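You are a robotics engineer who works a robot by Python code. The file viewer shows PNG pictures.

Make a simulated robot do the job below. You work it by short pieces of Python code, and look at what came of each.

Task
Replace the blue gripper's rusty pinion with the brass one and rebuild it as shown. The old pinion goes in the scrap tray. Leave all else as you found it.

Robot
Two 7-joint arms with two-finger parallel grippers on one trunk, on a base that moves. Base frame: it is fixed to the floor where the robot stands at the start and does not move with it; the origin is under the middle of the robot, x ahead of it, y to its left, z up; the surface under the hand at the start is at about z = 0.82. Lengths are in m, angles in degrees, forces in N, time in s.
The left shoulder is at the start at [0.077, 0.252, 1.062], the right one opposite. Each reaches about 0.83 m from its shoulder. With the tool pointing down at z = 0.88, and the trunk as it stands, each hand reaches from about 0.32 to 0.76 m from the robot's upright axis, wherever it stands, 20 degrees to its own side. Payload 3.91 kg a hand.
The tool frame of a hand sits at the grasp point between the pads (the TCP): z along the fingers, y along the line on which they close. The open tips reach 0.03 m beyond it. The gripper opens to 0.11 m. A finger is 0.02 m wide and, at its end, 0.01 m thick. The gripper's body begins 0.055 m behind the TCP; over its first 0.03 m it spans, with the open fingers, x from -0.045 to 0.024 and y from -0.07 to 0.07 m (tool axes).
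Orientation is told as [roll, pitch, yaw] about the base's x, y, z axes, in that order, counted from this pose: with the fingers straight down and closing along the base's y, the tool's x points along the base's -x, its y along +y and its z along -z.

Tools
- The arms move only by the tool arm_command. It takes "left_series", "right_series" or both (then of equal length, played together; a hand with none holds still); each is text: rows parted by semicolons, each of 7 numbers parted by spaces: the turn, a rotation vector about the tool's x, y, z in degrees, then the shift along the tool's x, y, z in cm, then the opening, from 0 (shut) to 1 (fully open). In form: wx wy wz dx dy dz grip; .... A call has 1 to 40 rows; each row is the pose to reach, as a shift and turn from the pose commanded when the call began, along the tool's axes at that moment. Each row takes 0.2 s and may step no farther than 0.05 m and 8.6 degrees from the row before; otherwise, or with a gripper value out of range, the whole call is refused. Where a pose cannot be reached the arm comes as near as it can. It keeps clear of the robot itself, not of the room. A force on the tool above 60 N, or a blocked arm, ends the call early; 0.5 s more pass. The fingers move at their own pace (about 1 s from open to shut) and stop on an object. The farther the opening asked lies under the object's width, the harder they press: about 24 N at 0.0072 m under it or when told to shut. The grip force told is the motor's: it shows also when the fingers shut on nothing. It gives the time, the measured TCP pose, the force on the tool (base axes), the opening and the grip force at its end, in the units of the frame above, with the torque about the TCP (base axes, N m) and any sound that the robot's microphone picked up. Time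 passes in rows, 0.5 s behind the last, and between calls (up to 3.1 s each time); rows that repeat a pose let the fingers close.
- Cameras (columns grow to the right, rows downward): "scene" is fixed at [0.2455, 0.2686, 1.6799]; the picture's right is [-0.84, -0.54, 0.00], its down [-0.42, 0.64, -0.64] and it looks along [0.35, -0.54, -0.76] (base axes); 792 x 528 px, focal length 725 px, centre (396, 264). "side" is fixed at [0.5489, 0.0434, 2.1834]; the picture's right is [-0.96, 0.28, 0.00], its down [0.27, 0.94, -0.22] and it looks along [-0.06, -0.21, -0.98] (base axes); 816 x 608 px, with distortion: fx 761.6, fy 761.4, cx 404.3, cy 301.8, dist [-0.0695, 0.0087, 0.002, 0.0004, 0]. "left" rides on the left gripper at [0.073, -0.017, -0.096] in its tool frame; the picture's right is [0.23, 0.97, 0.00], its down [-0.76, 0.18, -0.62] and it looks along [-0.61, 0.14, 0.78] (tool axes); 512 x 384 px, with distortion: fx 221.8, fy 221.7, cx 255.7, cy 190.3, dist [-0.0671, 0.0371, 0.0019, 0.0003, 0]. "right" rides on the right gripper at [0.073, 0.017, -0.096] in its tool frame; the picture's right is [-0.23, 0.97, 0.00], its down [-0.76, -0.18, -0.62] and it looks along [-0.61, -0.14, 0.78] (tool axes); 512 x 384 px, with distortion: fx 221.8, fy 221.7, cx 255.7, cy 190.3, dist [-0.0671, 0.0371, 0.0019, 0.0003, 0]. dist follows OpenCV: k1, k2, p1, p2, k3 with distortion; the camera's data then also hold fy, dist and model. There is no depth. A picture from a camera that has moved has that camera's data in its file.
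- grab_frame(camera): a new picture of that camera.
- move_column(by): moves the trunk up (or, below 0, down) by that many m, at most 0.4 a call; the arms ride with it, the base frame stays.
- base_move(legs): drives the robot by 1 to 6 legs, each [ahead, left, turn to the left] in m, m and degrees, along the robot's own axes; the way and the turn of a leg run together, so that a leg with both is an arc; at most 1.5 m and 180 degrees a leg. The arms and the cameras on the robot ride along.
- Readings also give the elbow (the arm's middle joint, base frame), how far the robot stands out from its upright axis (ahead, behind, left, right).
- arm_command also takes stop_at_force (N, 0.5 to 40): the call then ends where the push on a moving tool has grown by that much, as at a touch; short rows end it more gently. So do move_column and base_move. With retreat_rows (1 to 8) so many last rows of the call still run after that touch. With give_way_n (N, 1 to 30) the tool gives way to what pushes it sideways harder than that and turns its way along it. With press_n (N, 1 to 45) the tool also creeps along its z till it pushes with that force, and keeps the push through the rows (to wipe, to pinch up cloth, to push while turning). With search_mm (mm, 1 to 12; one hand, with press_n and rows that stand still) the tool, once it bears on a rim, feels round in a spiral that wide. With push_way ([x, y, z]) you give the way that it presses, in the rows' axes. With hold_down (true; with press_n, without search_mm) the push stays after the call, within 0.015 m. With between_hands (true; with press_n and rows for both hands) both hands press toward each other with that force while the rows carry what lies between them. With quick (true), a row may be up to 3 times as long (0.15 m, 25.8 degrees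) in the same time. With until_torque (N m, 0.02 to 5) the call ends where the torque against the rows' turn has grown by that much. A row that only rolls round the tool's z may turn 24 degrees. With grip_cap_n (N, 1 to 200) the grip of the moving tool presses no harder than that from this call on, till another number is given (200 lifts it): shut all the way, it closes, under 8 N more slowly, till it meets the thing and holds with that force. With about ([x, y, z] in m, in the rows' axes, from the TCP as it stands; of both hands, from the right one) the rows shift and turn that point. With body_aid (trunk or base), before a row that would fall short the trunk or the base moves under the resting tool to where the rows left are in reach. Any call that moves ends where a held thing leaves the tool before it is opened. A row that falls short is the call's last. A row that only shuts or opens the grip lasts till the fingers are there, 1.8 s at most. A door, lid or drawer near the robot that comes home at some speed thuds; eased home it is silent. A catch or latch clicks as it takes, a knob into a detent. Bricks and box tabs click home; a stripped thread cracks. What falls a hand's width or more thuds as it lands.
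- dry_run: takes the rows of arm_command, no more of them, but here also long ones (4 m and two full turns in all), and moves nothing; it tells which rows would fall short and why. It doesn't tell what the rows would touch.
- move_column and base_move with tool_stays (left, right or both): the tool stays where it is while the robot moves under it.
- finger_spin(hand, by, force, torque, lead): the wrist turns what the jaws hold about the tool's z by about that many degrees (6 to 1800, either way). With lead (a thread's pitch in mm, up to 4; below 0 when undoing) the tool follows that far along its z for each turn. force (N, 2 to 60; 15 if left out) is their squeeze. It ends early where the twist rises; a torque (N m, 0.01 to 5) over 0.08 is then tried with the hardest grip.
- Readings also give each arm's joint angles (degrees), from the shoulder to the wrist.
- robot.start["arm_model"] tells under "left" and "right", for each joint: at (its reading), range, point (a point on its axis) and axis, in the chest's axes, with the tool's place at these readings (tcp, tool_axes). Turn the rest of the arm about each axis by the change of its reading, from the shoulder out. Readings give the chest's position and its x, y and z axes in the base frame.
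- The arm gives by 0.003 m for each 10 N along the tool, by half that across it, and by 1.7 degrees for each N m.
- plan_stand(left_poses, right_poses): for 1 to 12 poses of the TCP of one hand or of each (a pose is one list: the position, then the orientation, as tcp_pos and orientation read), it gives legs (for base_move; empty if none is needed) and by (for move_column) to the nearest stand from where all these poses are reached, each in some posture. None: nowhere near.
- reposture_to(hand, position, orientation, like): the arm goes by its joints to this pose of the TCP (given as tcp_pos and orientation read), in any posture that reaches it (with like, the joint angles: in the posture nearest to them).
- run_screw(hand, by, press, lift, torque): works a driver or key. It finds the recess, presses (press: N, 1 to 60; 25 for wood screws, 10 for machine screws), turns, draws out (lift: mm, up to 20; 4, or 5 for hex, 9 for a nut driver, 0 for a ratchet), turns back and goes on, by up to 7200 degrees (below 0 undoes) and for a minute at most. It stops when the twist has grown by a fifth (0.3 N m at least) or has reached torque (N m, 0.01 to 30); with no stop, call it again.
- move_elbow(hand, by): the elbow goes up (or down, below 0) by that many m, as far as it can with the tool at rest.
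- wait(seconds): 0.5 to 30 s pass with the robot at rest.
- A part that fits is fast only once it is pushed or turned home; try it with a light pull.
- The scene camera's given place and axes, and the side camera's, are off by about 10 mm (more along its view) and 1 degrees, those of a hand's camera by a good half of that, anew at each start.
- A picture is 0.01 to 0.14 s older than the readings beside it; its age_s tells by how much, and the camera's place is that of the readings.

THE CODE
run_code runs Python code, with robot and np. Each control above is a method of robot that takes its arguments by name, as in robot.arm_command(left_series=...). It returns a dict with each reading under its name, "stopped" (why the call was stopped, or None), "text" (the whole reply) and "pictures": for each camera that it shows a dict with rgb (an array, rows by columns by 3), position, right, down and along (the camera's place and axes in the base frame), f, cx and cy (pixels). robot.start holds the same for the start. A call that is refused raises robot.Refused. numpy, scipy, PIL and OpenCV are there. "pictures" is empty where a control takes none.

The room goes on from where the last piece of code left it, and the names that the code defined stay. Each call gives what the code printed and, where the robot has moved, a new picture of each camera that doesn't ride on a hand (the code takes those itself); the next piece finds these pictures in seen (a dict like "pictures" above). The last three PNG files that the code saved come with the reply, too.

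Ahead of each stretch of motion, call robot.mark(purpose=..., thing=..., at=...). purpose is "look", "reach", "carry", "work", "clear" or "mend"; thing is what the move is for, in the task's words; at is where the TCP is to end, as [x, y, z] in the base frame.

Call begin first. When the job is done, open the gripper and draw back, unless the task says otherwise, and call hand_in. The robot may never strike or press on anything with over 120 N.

Request:
begin()

```text
The code runs in /workdir/runs/start0.
time_s: 0.0
left_tcp_pos: [0.4773, 0.1454, 1.1229]
left_orientation: [0.0, 0.0, 0.0]
left_wrist_force: [0.9, -0.1, -0.7]
left_ft_torque: [-0.02, 0.02, 0.03]
left_grip_width: 0.1101
left_finger_force: 0.1
left_joint angles: [145.6, 30.9, -77.8, 93.2, 112.9, -111.9, 69.0]
left_elbow: [0.3529, 0.3954, 1.188]
right_tcp_pos: [0.3988, -0.1633, 1.1184]
right_orientation: [0.0, 0.1, 0.0]
right_wrist_force: [-0.3, -0.2, 0.2]
right_ft_torque: [-0.02, 0.0, 0.03]
right_grip_width: 0.1099
right_finger_force: 0.0
right_joint angles: [141.1, 37.1, -67.0, 110.4, -61.4, 115.2, -97.1]
right_elbow: [0.3415, -0.4312, 1.1661]
trunk travel left (down, up): [-0.325, 0.189]
robot x, y, heading: [0.0038, -0.0023, -0.1]
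stands out: [0.525, 0.311, 0.47, 0.504]
chest position: [0.0593, -0.0006, 1.0727]
chest axes: [[0.8457, 0.0, -0.5337], [0.0, 1.0, 0.0], [0.5337, 0.0, 0.8457]]
at 0 s; pictures: scene, side
```

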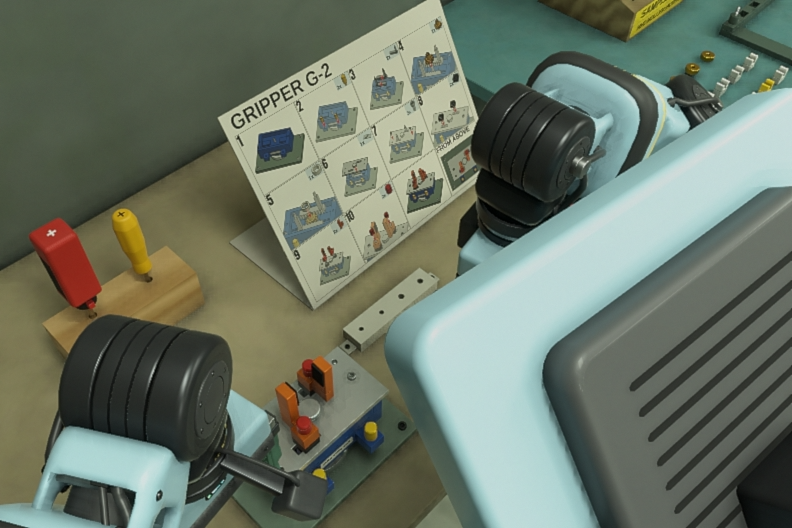

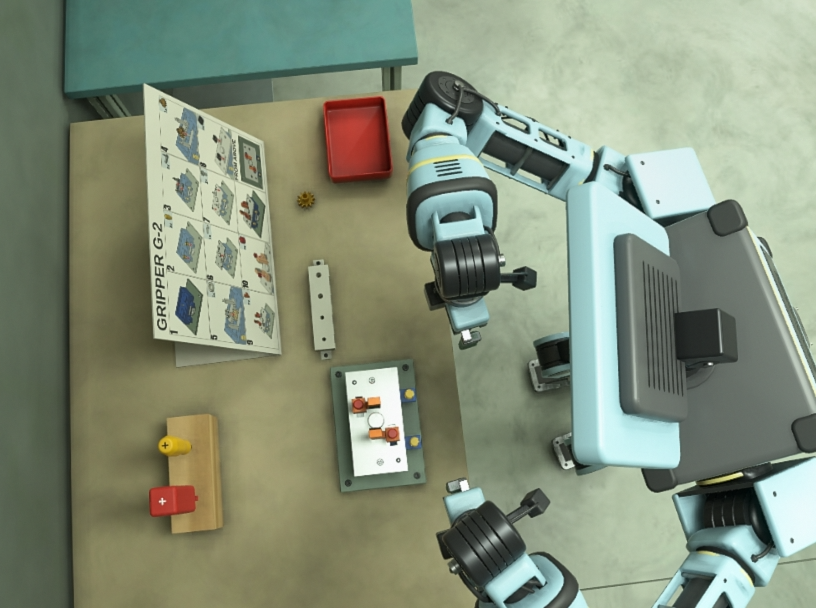

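```python
import cv2, os, json
from PIL import Image
print(robot.start.keys())
print(robot.start['arm_model'])
def save(a,name,scale=1,box=None):
    a=np.asarray(a)
    if box: a=a[box[1]:box[3],box[0]:box[2]]
    if scale!=1: a=cv2.resize(a,None,fx=scale,fy=scale,interpolation=cv2.INTER_CUBIC)
    Image.fromarray(a).save(name)
P={}
for c in ['scene','side','left','right']:
    r=robot.grab_frame(camera=c)
    P[c]=r['pictures'][c]
    print(c,{k:v for k,v in P[c].items() if k!='rgb'})
save(P['scene']['rgb'],'a.png',4,(210,0,490,320))
save(P['left']['rgb'],'l.png',2)
save(P['right']['rgb'],'r.png',2)
print(os.getcwd())
```

```text
dict_keys(['stopped', 'text', 'time_s', 'left_tcp_pos', 'left_orientation', 'left_wrist_force', 'left_ft_torque', 'left_grip_width', 'left_finger_force', 'left_joint angles', 'left_elbow', 'right_tcp_pos', 'right_orientation', 'right_wrist_force', 'right_ft_torque', 'right_grip_width', 'right_finger_force', 'right_joint angles', 'right_elbow', 'trunk travel left (down, up)', 'robot x, y, heading', 'stands out', 'chest position', 'chest axes', 'pictures', 'arm_model'])
{'left': {'at': [145.59, 30.87, -77.82, 93.19, 112.93, -111.89, 69.02], 'range': [[-66.0, 170.0], [-23.0, 147.0], [-147.0, 147.0], [2.0, 144.0], [-164.0, 164.0], [-115.0, 115.0], [-172.0, 172.0]], 'point': [[0.02, 0.182, 0.0], [0.02, 0.252, 0.0], [0.0684, 0.3032, 0.0707], [0.1847, 0.3976, 0.2517], [0.2075, 0.3264, 0.3222], [0.2247, 0.1454, 0.4251], [0.254, 0.1454, 0.3786]], 'axis': [[0.0, -1.0, 0.0], [-0.825, 0.0, 0.5651], [-0.4851, -0.513, -0.7082], [0.8676, -0.1811, -0.4631], [-0.0821, 0.8663, -0.4927], [-0.7897, -0.3582, -0.4981], [-0.5336, 0.0001, 0.8458]], 'slides': [False, False, False, False, False, False, False], 'tcp': [0.326, 0.1454, 0.2644], 'tool_axes': [[-0.8458, -0.0001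, -0.5336], [0.0, 1.0, -0.0001], [0.5336, -0.0001, -0.8458]]}, 'right': {'at': [141.13, 37.09, -67.0, 110.35, -61.43, 115.16, -97.08], 'range': [[-66.0, 170.0], [-23.0, 147.0], [-147.0, 147.0], [2.0, 144.0], [-164.0, 164.0], [-115.0, 115.0], [-172.0, 172.0]], 'point': [[0.02, -0.182, 0.0], [0.02, -0.252, 0.0], [0.07, -0.3122, 0.062], [0.188, -0.4307, 0.227], [0.1895, -0.3517, 0.2927], [0.1618, -0.164, 0.3803], [0.1911, -0.164, 0.3338]], 'axis': [[0.0, -1.0, 0.0], [0.7785, 0.0, -0.6276], [0.5007, -0.603, 0.621], [-0.8645, -0.3116, 0.3943], [-0.1326, 0.8982, 0.4191], [-0.8392, 0.1232, -0.5296], [0.5337, 0.0, -0.8457]], 'slides': [False, False, False, False, False, False, False], 'tcp': [0.2632, -0.164, 0.2196], 'tool_axes': [[-0.8457, 0.0, -0.5337], [0.0, 1.0, 0.0], [0.5337, 0.0, -0.8457]]}}
scene {'position': array([0.2455, 0.2686, 1.6799]), 'right': array([-0.8393, -0.5437,  0.    ]), 'down': array([-0.4158,  0.6419, -0.6443]), 'along': array([ 0.3503, -0.5407, -0.7648]), 'f': 725.3, 'cx': 396.0, 'cy': 264.0, 'age_s': 0.089}
side {'position': array([0.5489, 0.0434, 2.1834]), 'right': array([-0.9601,  0.2795,  0.    ]), 'down': array([ 0.2728,  0.9371, -0.2176]), 'along': array([-0.0608, -0.2089, -0.976 ]), 'f': 761.6, 'cx': 404.3, 'cy': 301.8, 'fy': 761.4, 'dist': array([-0.0695,  0.0087,  0.002 ,  0.0004,  0.    ]), 'model': 'radial', 'age_s': 0.084}
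left {'position': array([0.4048, 0.1288, 1.218 ]), 'right': array([-2.282e-01,  9.736e-01, -5.000e-04]), 'down': array([0.7619, 0.1788, 0.6225]), 'along': array([ 0.6062,  0.1417, -0.7826]), 'f': 221.8, 'cx': 255.7, 'cy': 190.3, 'fy': 221.7, 'dist': array([-0.0671,  0.0371,  0.0019,  0.0003,  0.    ]), 'model': 'radial', 'age_s': 0.038}
right {'position': array([ 0.3266, -0.1478,  1.2126]), 'right': array([ 0.2274,  0.9738, -0.001 ]), 'down': array([ 0.7612, -0.1771,  0.6238]), 'along': array([ 0.6073, -0.1426, -0.7816]), 'f': 221.8, 'cx': 255.7, 'cy': 190.3, 'fy': 221.7, 'dist': array([-0.0671,  0.0371,  0.0019,  0.0003,  0.    ]), 'model': 'radial', 'age_s': 0.048}
/workdir/runs/start0
at 0 s; pictures: a.png, l.png, r.png
```

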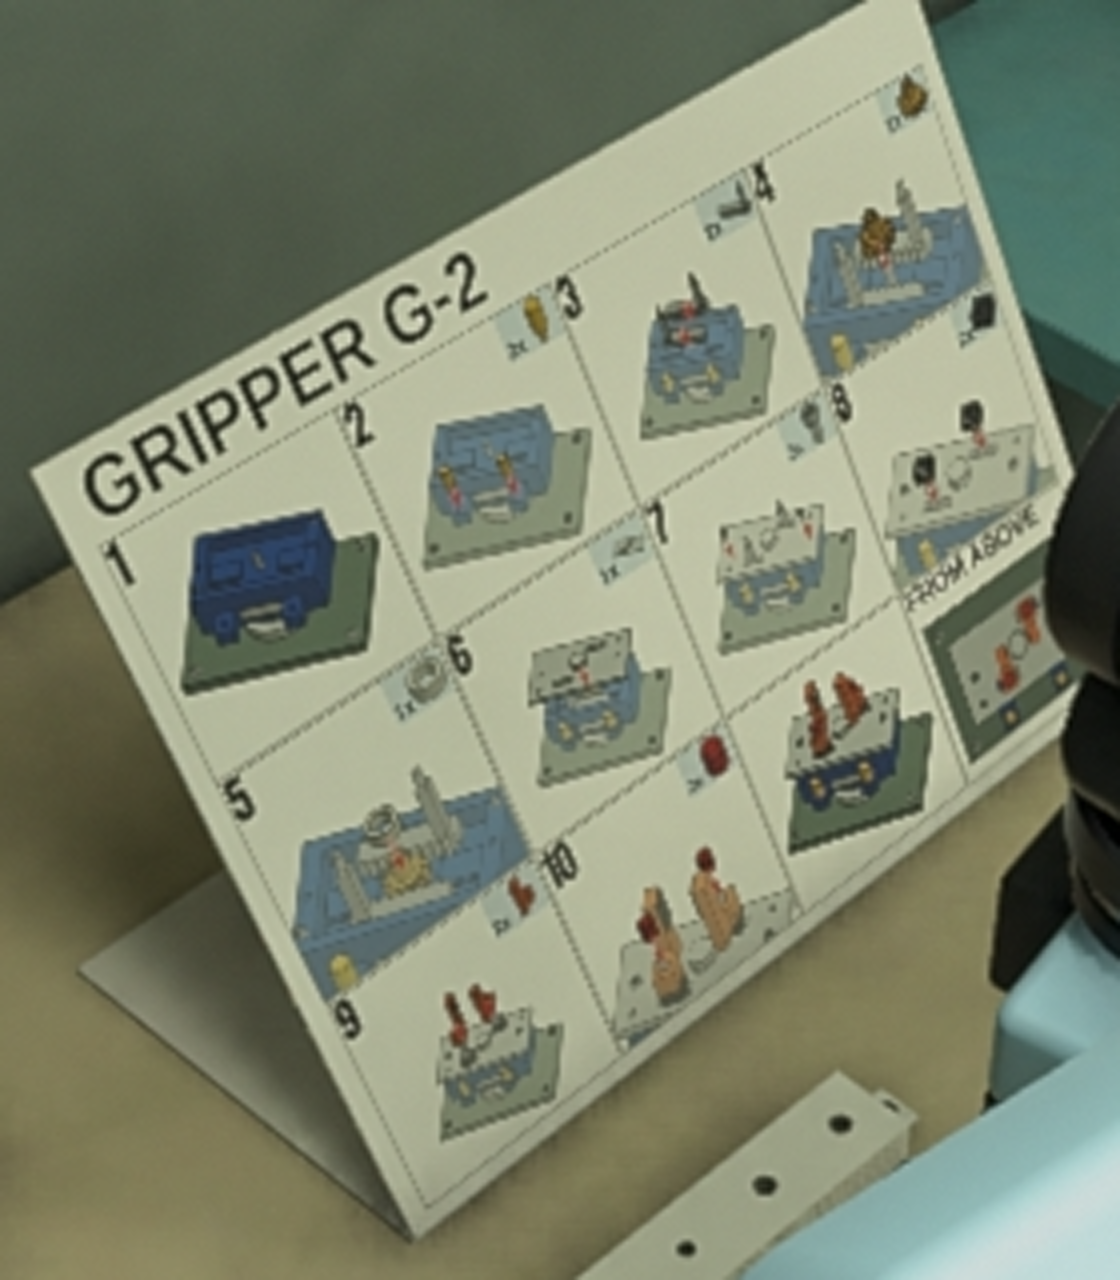

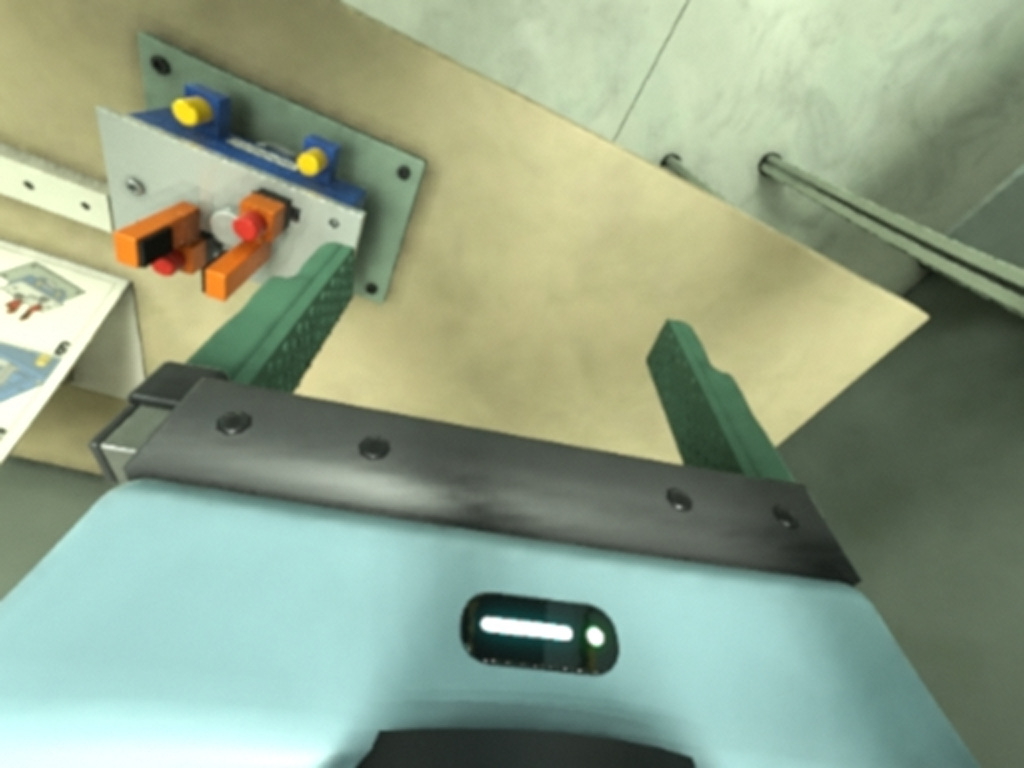

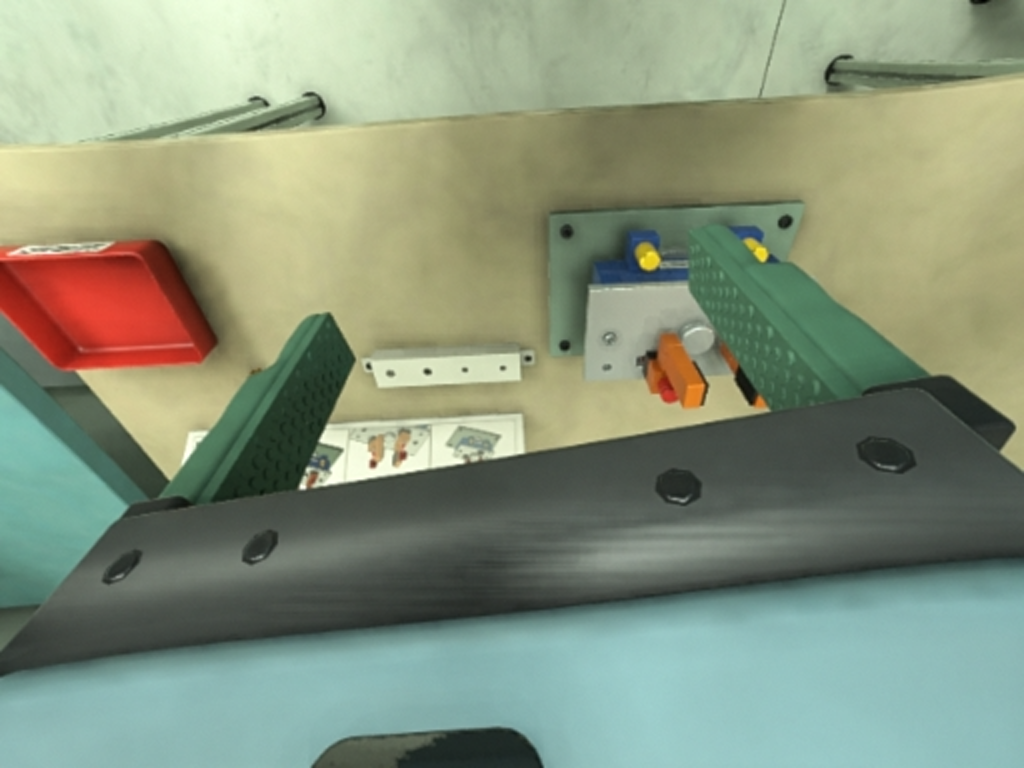

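```python
def avg(c,n=8):
    ims=[]
    for i in range(n):
        p=robot.grab_frame(camera=c)['pictures'][c]
        ims.append(p['rgb'].astype(np.float32))
    p=dict(p); p['rgbf']=np.mean(ims,0); p['rgb']=np.clip(p['rgbf']+.5,0,255).astype(np.uint8)
    return p
for c in ['scene','side','left','right']: P[c]=avg(c,12)
save(P['scene']['rgb'],'a.png',6,(230,310,430,528))
save(P['side']['rgb'],'b.png',7,(300,340,450,500))
im=np.rot90(P['side']['rgb'][80:370,130:300],-1)
save(im,'c.png',5)
print(robot.wait.__doc__)
```

```text
None
at 0 s; pictures: a.png, b.png, c.png
```

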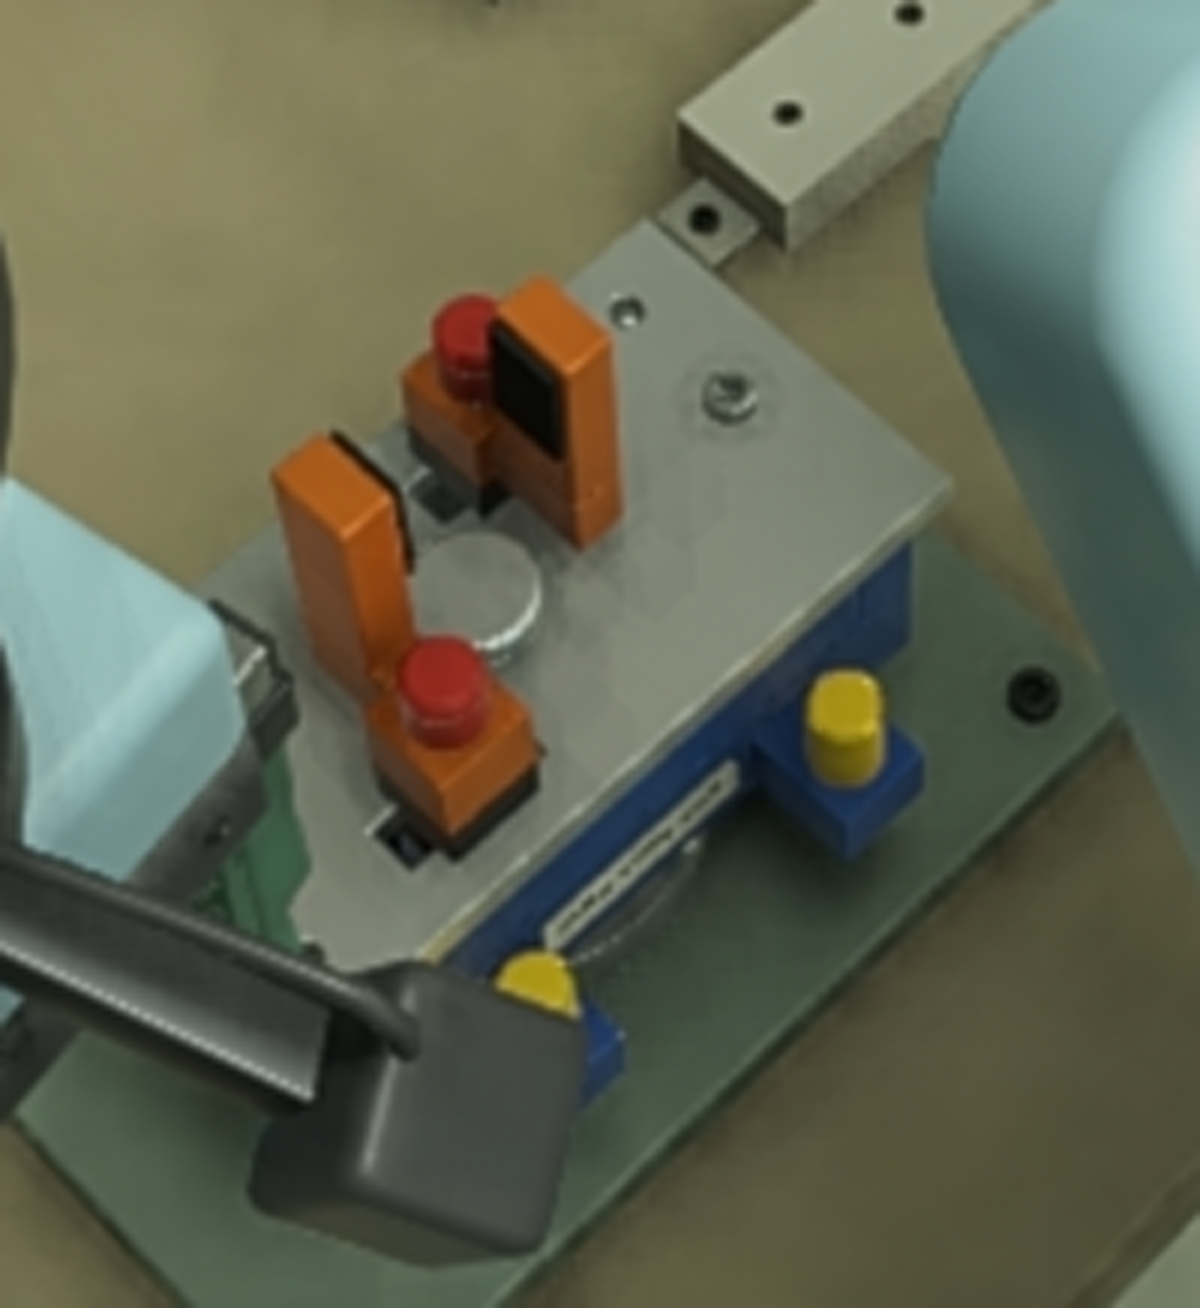

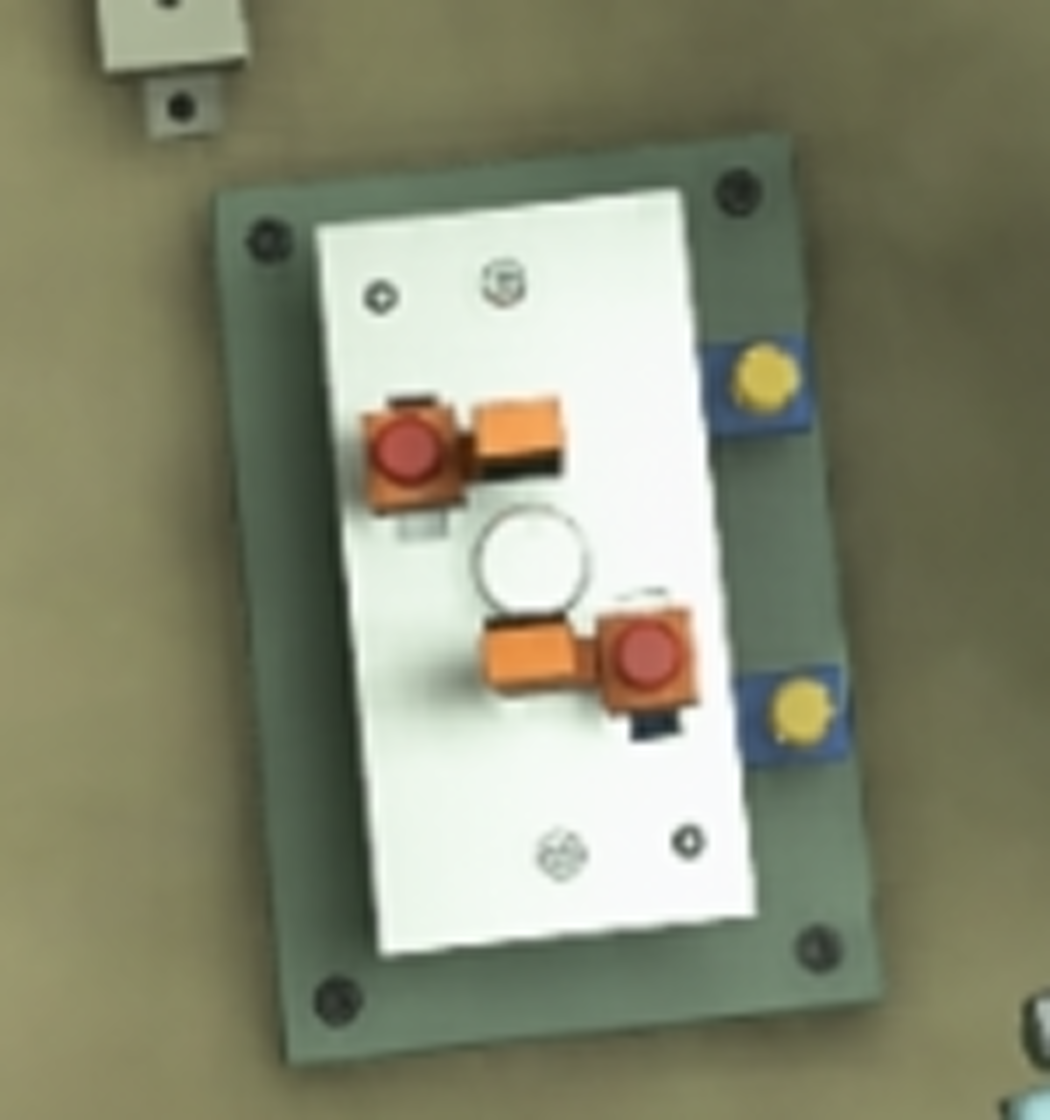

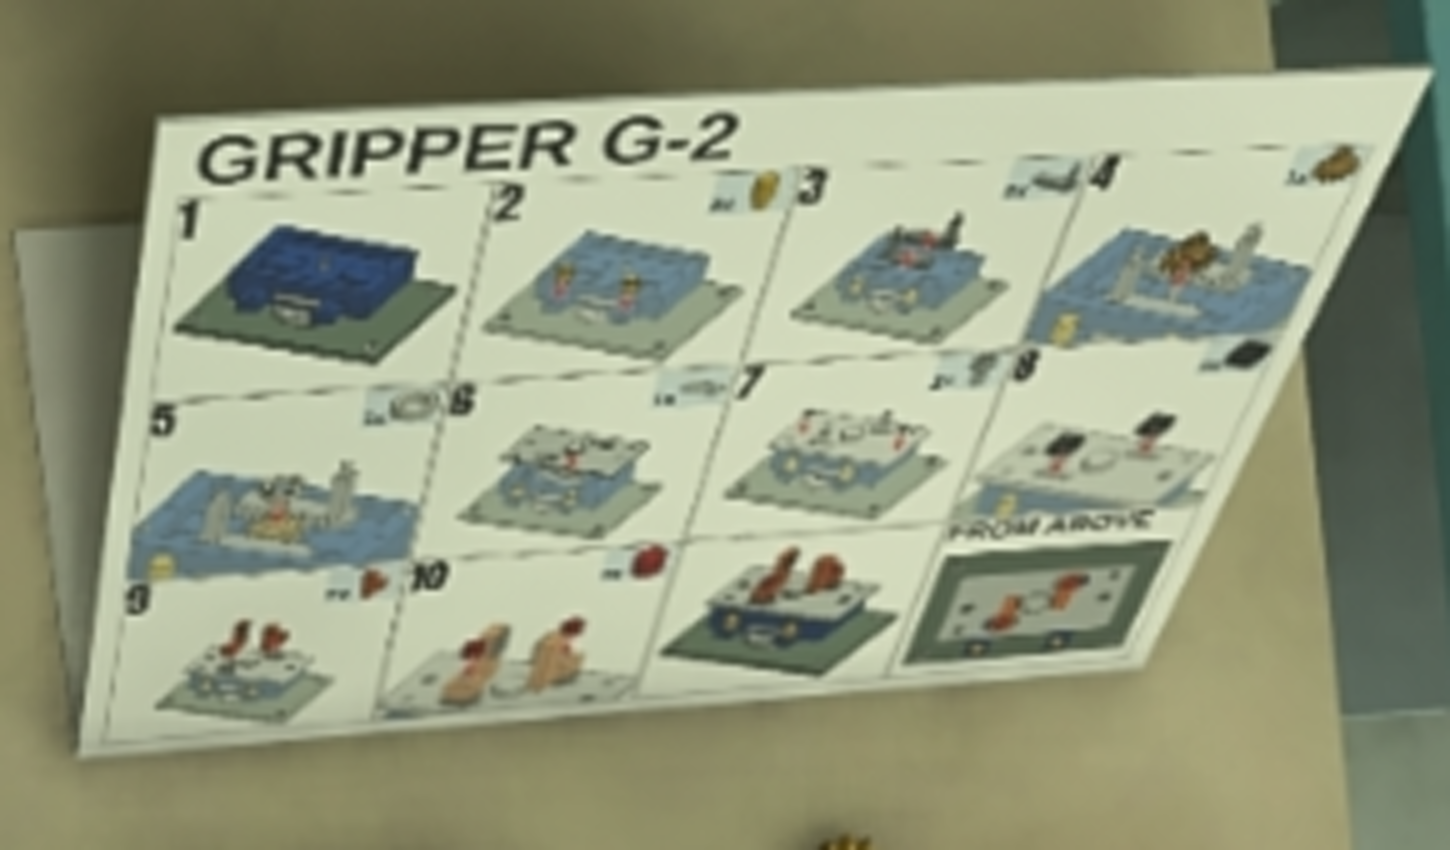

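```python
from scipy.spatial.transform import Rotation as Rot
from scipy.optimize import least_squares
np.set_printoptions(precision=4,suppress=True,linewidth=160)
def Kd(p):
    K=np.array([[p['f'],0,p['cx']],[0,p.get('fy',p['f']),p['cy']],[0,0,1.]])
    d=np.array(p.get('dist',np.zeros(5)),float)
    return K,d
def Rc(p):
    R=np.array([p['right'],p['down'],p['along']]).T
    u,s,vt=np.linalg.svd(R); return u@vt
def ray(p,uv):
    K,d=Kd(p)
    x=cv2.undistortPointsIter(np.array(uv,float).reshape(-1,1,2),K,d,None,None,(3,50,1e-9)).reshape(-1,2)
    v=np.c_[x,np.ones(len(x))]@Rc(p).T
    v/=np.linalg.norm(v,axis=1)[:,None]
    return v[0] if np.ndim(uv)==1 else v
def proj(p,X):
    K,d=Kd(p); X=np.array(X,float)
    Xc=(X.reshape(-1,3)-p['position'])@Rc(p)
    x=Xc[:,0]/Xc[:,2]; y=Xc[:,1]/Xc[:,2]; r2=x*x+y*y
    k=1+d[0]*r2+d[1]*r2*r2+d[4]*r2**3
    xd=x*k+2*d[2]*x*y+d[3]*(r2+2*x*x); yd=y*k+d[2]*(r2+2*y*y)+2*d[3]*x*y
    uv=np.c_[K[0,0]*xd+K[0,2],K[1,1]*yd+K[1,2]]
    return uv[0] if X.ndim==1 else uv
def onz(p,uv,z):
    v=ray(p,uv); o=np.array(p['position'])
    if v.ndim==1: return o+v*(z-o[2])/v[2]
    return o+v*((z-o[2])/v[:,2])[:,None]
def tri(obs):
    A=np.zeros((3,3));b=np.zeros(3)
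    for p,uv in obs:
        v=ray(p,uv);M=np.eye(3)-np.outer(v,v);A+=M;b+=M@p['position']
    X=np.linalg.solve(A,b)
    return X,[np.round(proj(p,X)-uv,1) for p,uv in obs]
# sheet rectification
def rect(p,corn,W=1680,H=1200):
    K,d=Kd(p)
    u=cv2.undistortPoints(np.array(corn,float).reshape(-1,1,2),K,d).reshape(-1,2)
    Hm=cv2.getPerspectiveTransform(np.float32([[0,0],[W,0],[W,H],[0,H]]),np.float32(u))
    g=np.stack(np.meshgrid(np.arange(W),np.arange(H)),-1).reshape(-1,2).astype(float)
    h=np.c_[g,np.ones(len(g))]@Hm.T; h=h/h[:,2:]
    X=h@Rc(p).T+p['position']
    uv=proj(p,X).reshape(H,W,2).astype(np.float32)
    return cv2.remap(p['rgb'],uv[...,0],uv[...,1],cv2.INTER_LANCZOS4)
sc=P['scene'];sd=P['side'];L=P['left'];R_=P['right']
print('sheet TL',tri([(sc,(217.5,117)),(sd,(152.5,338))]))
print('sheet BL',tri([(sc,(313,310)),(sd,(281,353))]))
a=rect(sd,[(152.5,338),(143.5,83.5),(263,141),(281,353)])
save(a,'a.png')
# points in fixture
f=lambda x,y:(230+x/6-.42,310+y/6-.42)
g=lambda x,y:(300+x/7-.43,340+y/7-.43)
h=lambda x,y:(x/2-.25,y/2-.25)
pts={'screwR':[(sc,f(730,395)),(sd,g(504,283)),(L,h(134,186)),(R_,h(609,339))],
'pinR':[(sc,f(627,311)),(sd,g(380,297)),(R_,h(606,367))],
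'boltNR':[(sc,f(1034,692)),(sd,g(738,191)),(L,h(161,65)),(R_,h(566,231))],
'boltNL':[(sd,g(820,948)),(L,h(403,173)),(R_,h(785,221))],
'boltFR':[(sd,g(269,241)),(R_,h(564,346))],
'boltFL':[(sd,g(338,1001)),(L,h(371,288))],
'capL':[(sc,f(444,670)),(sd,g(647,655)),(L,h(246,228))],
'capR':[(sc,f(472,330)),(sd,g(408,448))],
'coverNR':[(sc,f(952,482)),(sd,g(680,189)),(L,h(97,108)),(R_,h(588,287))],
'coverFR':[(sc,f(648,220)),(sd,g(317,228)),(R_,h(584,380))],
'boss':[(sc,f(478,588)),(sd,g(531,563)),(R_,h(698,338))],
'yelR':[(sc,f(845,700)),(sd,g(765,378)),(L,h(186,111)),(R_,h(649,260))],
}
for k,v in pts.items(): print(k,*tri(v))
for n,uv in dict(pinion=(305.5,199.5),tray=(357,138),bar1=(319,276),bar4=(323,335)).items(): print(n,onz(sd,uv,0.83))
print('red',tri([(sc,(51,233)),(sd,(162,501))]))
print('yel',tri([(sc,(122,214)),(sd,(165,446))]))
```

```text
sheet TL (array([ 0.8556, -0.2445,  1.0755]), [array([ 1.2, -0.3]), array([-0.5,  1. ])])
sheet BL (array([ 0.7123, -0.2242,  0.7793]), [array([ 2.7, -0.8]), array([-1. ,  2.1])])
screwR [ 0.5558 -0.1157  0.8824] [array([ 4.5, -3.3]), array([2.9, 1.2]), array([6.1, 5.5]), array([-1.5,  0.2])]
pinR [ 0.5912 -0.1203  0.8755] [array([ 1.6, -1.7]), array([0.2, 2.8]), array([-1.1, -0.1])]
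boltNR [ 0.4895 -0.1341  0.7891] [array([ 4.5, -3.3]), array([3.3, 0.6]), array([6.6, 5.4]), array([-1. ,  1.9])]
boltNL [0.5204 0.0602 0.8079] [array([5.8, 0.9]), array([1.3, 1.6]), array([-4.4,  4.5])]
boltFR [ 0.6166 -0.1564  0.7932] [array([0.4, 0.8]), array([-0.6,  0.3])]
boltFL [0.6507 0.0322 0.7853] [array([ 0.2, -1.4]), array([1. , 0.6])]
capL [ 0.5507 -0.0195  0.9188] [array([ 7., -4.]), array([0.5, 0.8]), array([5.6, 3.9])]
capR [ 0.595  -0.0799  0.9166] [array([ 3.6, -1.1]), array([-1.1,  2.5])]
coverNR [ 0.5075 -0.127   0.8759] [array([ 4. , -3.7]), array([3., 1.]), array([7.9, 4.8]), array([-1.2,  1.8])]
coverFR [ 0.6017 -0.1419  0.8754] [array([ 1.3, -1.8]), array([-0. ,  2.4]), array([-0.7, -0.4])]
boss [ 0.5706 -0.043   0.8894] [array([ 2.2, -1.2]), array([2.2, 4.5]), array([-3.3,  2. ])]
yelR [ 0.4989 -0.0757  0.8684] [array([ 5. , -3.1]), array([4. , 1.6]), array([6.3, 5.7]), array([-2.3,  2.5])]
pinion [ 0.588  -0.4879  0.83  ]
tray [ 0.4617 -0.5815  0.83  ]
bar1 [ 0.6014 -0.3368  0.83  ]
bar4 [ 0.6226 -0.2284  0.83  ]
red (array([ 0.9067, -0.0064,  1.0405]), [array([ 6.8, -2. ]), array([-1.4,  5.3])])
yel (array([ 0.8933, -0.09  ,  1.0067]), [array([ 3.7, -1. ]), array([-1.,  3.])])
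at 0 s; pictures: a.png
```

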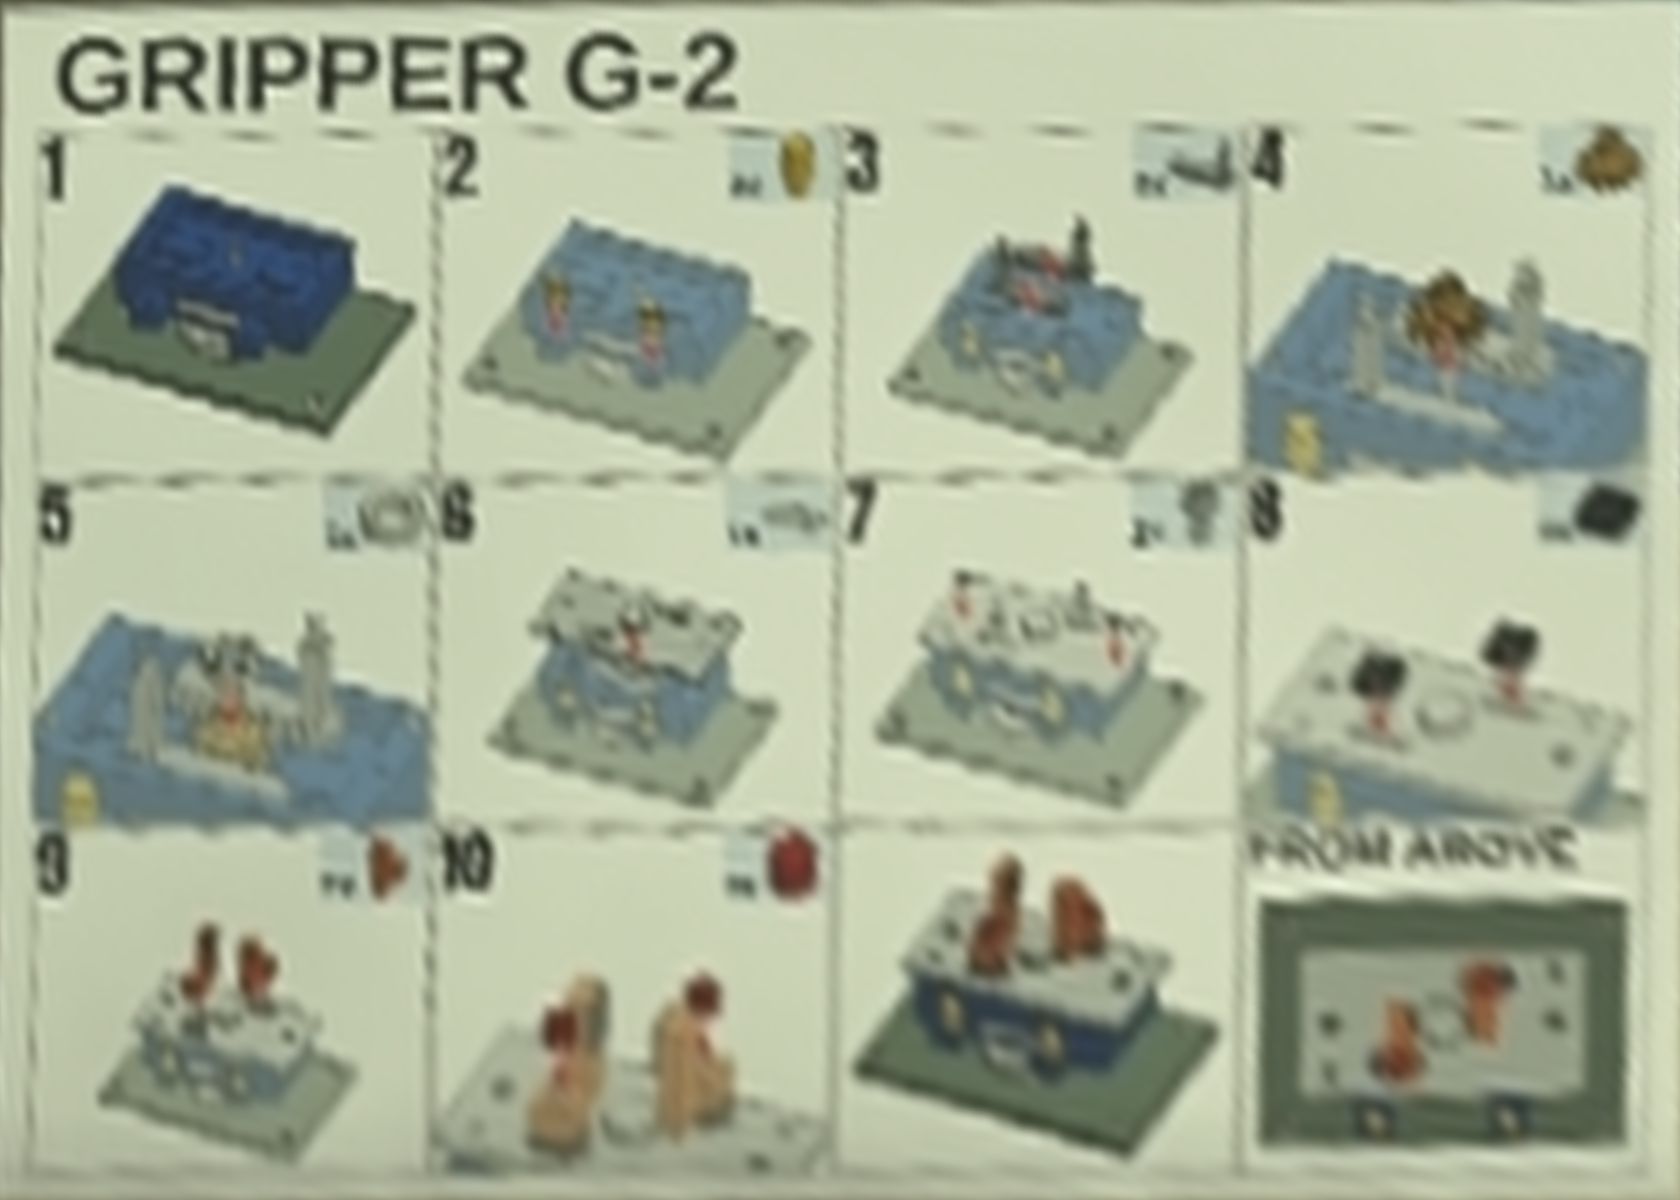

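```python
def rect2(p,src,dst,W=1680,H=1200):
    Hm,_=cv2.findHomography(np.float32(dst),np.float32(src))
    return cv2.warpPerspective(p['rgb'],Hm,(W,H),flags=cv2.INTER_LANCZOS4|cv2.WARP_INVERSE_MAP)
q=lambda x,y:(210+x/4-.375,y/4-.375)
a=rect2(sc,[q(30,466),q(415,1240),q(920,66),q(103,545),q(965,785),q(748,172),q(620,1050)],[(0,0),(0,1200),(1645,130),(35,130),(1243,1170),(1243,130),(435,1170)])
save(a,'a.png')
save(sc['rgb'],'b.png',6,(20,195,220,375))
im=np.concatenate([cv2.resize(sd['rgb'][170:370,280:360],None,fx=6,fy=6,interpolation=cv2.INTER_CUBIC),cv2.resize(sd['rgb'][370:570,130:250],None,fx=6,fy=6,interpolation=cv2.INTER_CUBIC)],1)
save(im,'c.png')
```

```text
at 0 s; pictures: a.png, b.png, c.png
```

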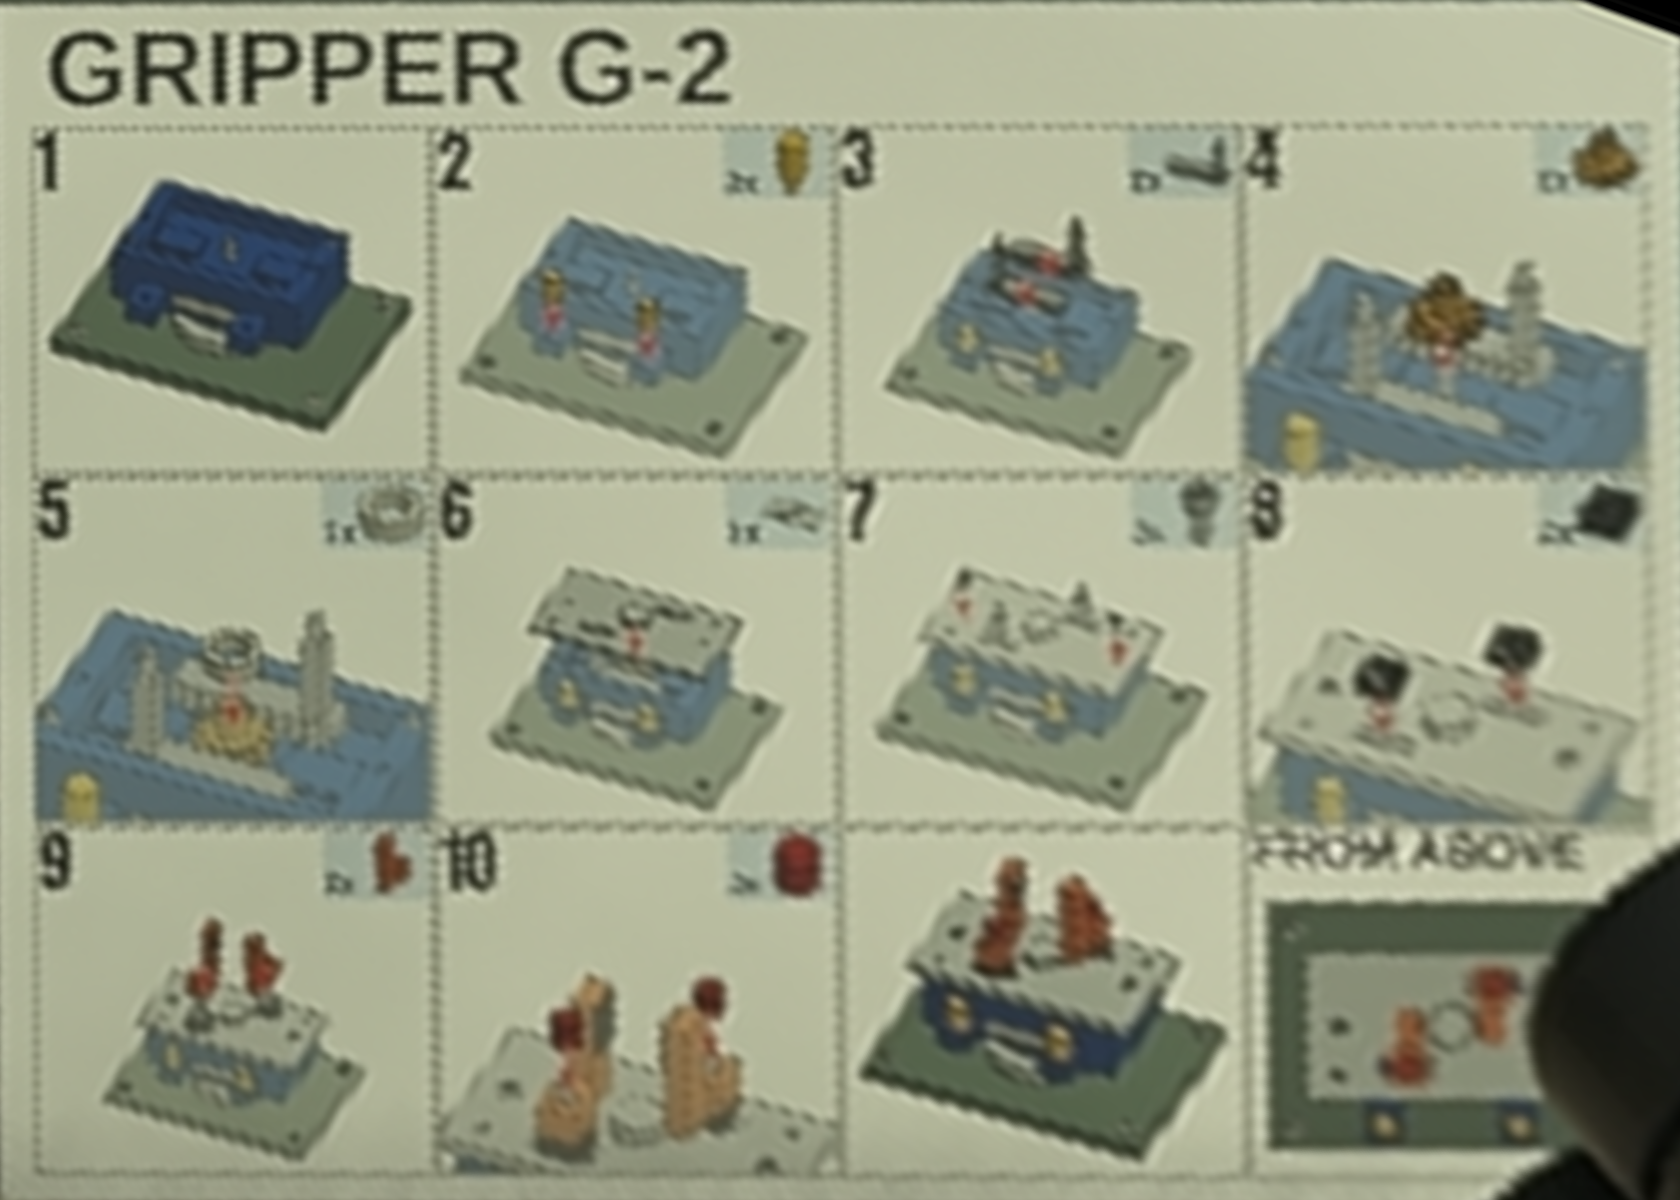

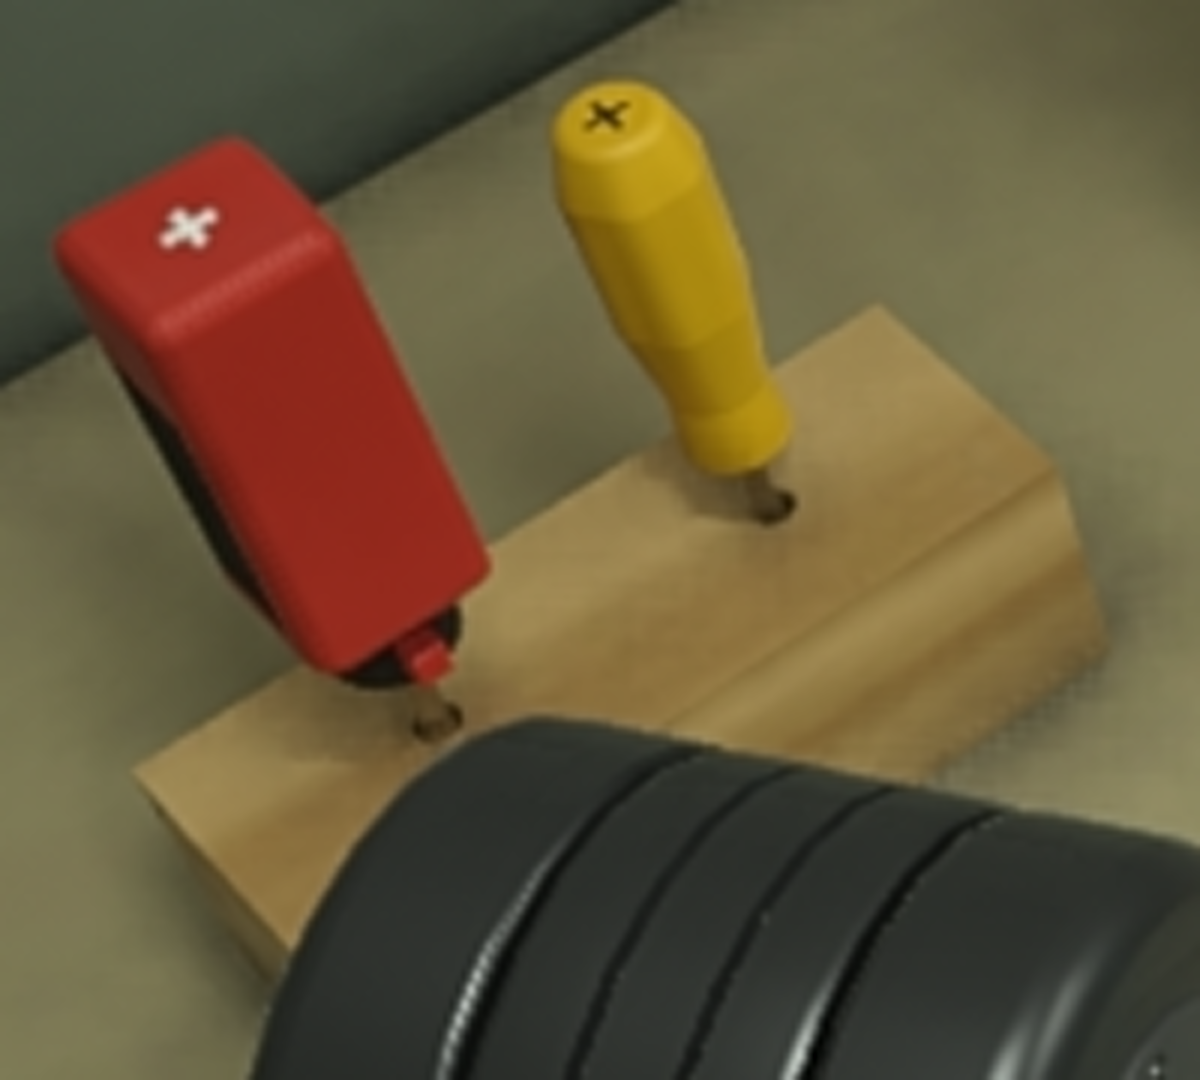

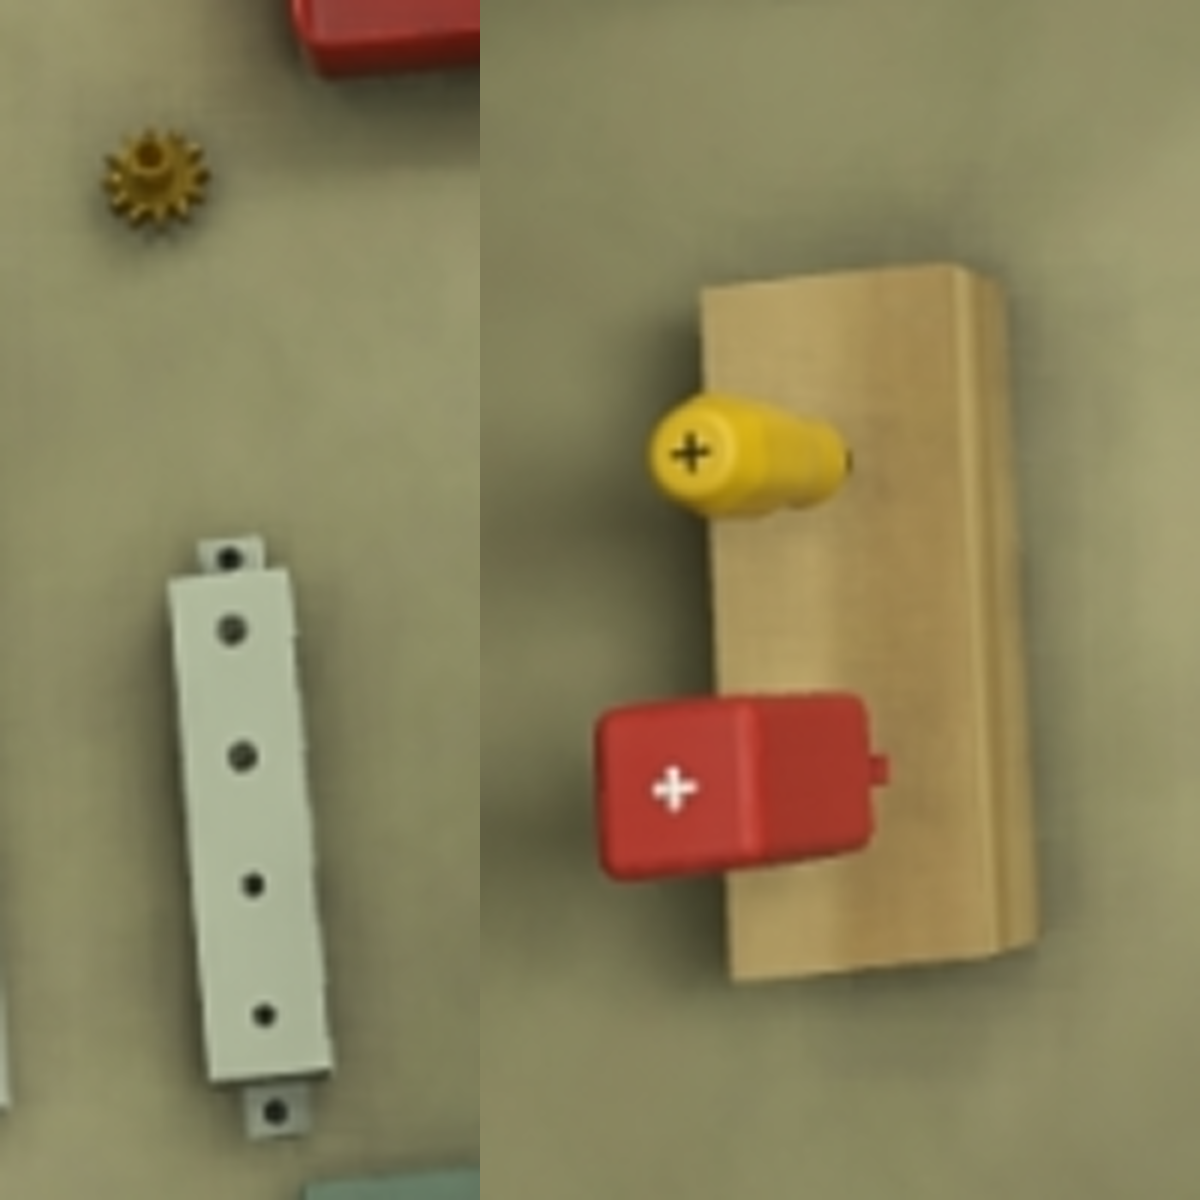

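```python
def zoom(p,box,s,marks=None,grid=10):
    a=p['rgb'] if isinstance(p,dict) else p
    x0,y0,x1,y1=box
    a=cv2.resize(a[y0:y1,x0:x1],None,fx=s,fy=s,interpolation=cv2.INTER_CUBIC).copy()
    if grid:
        for x in range((x0+grid-1)//grid*grid,x1,grid):
            X=int((x-x0+.5)*s); cv2.line(a,(X,0),(X,8),(255,0,255),1); cv2.putText(a,str(x),(X-12,20),0,.4,(255,0,255),1)
        for y in range((y0+grid-1)//grid*grid,y1,grid):
            Y=int((y-y0+.5)*s); cv2.line(a,(0,Y),(8,Y),(255,0,255),1); cv2.putText(a,str(y),(10,Y+4),0,.4,(255,0,255),1)
    if marks is not None:
        for m in marks:
            X=int(round((m[0]-x0+.5)*s-.5));Y=int(round((m[1]-y0+.5)*s-.5))
            cv2.drawMarker(a,(X,Y),(0,255,255),cv2.MARKER_CROSS,9,1)
    return a
save(zoom(L,(0,0,230,170),6),'a.png')
save(zoom(R_,(170,90,410,220),6),'b.png')
r=robot.grab_frame(camera='left'); print(r['text']); print(r.keys())
```

```text
taken
dict_keys(['stopped', 'text', 'taken', 'pictures'])
at 0 s; pictures: a.png, b.png
```

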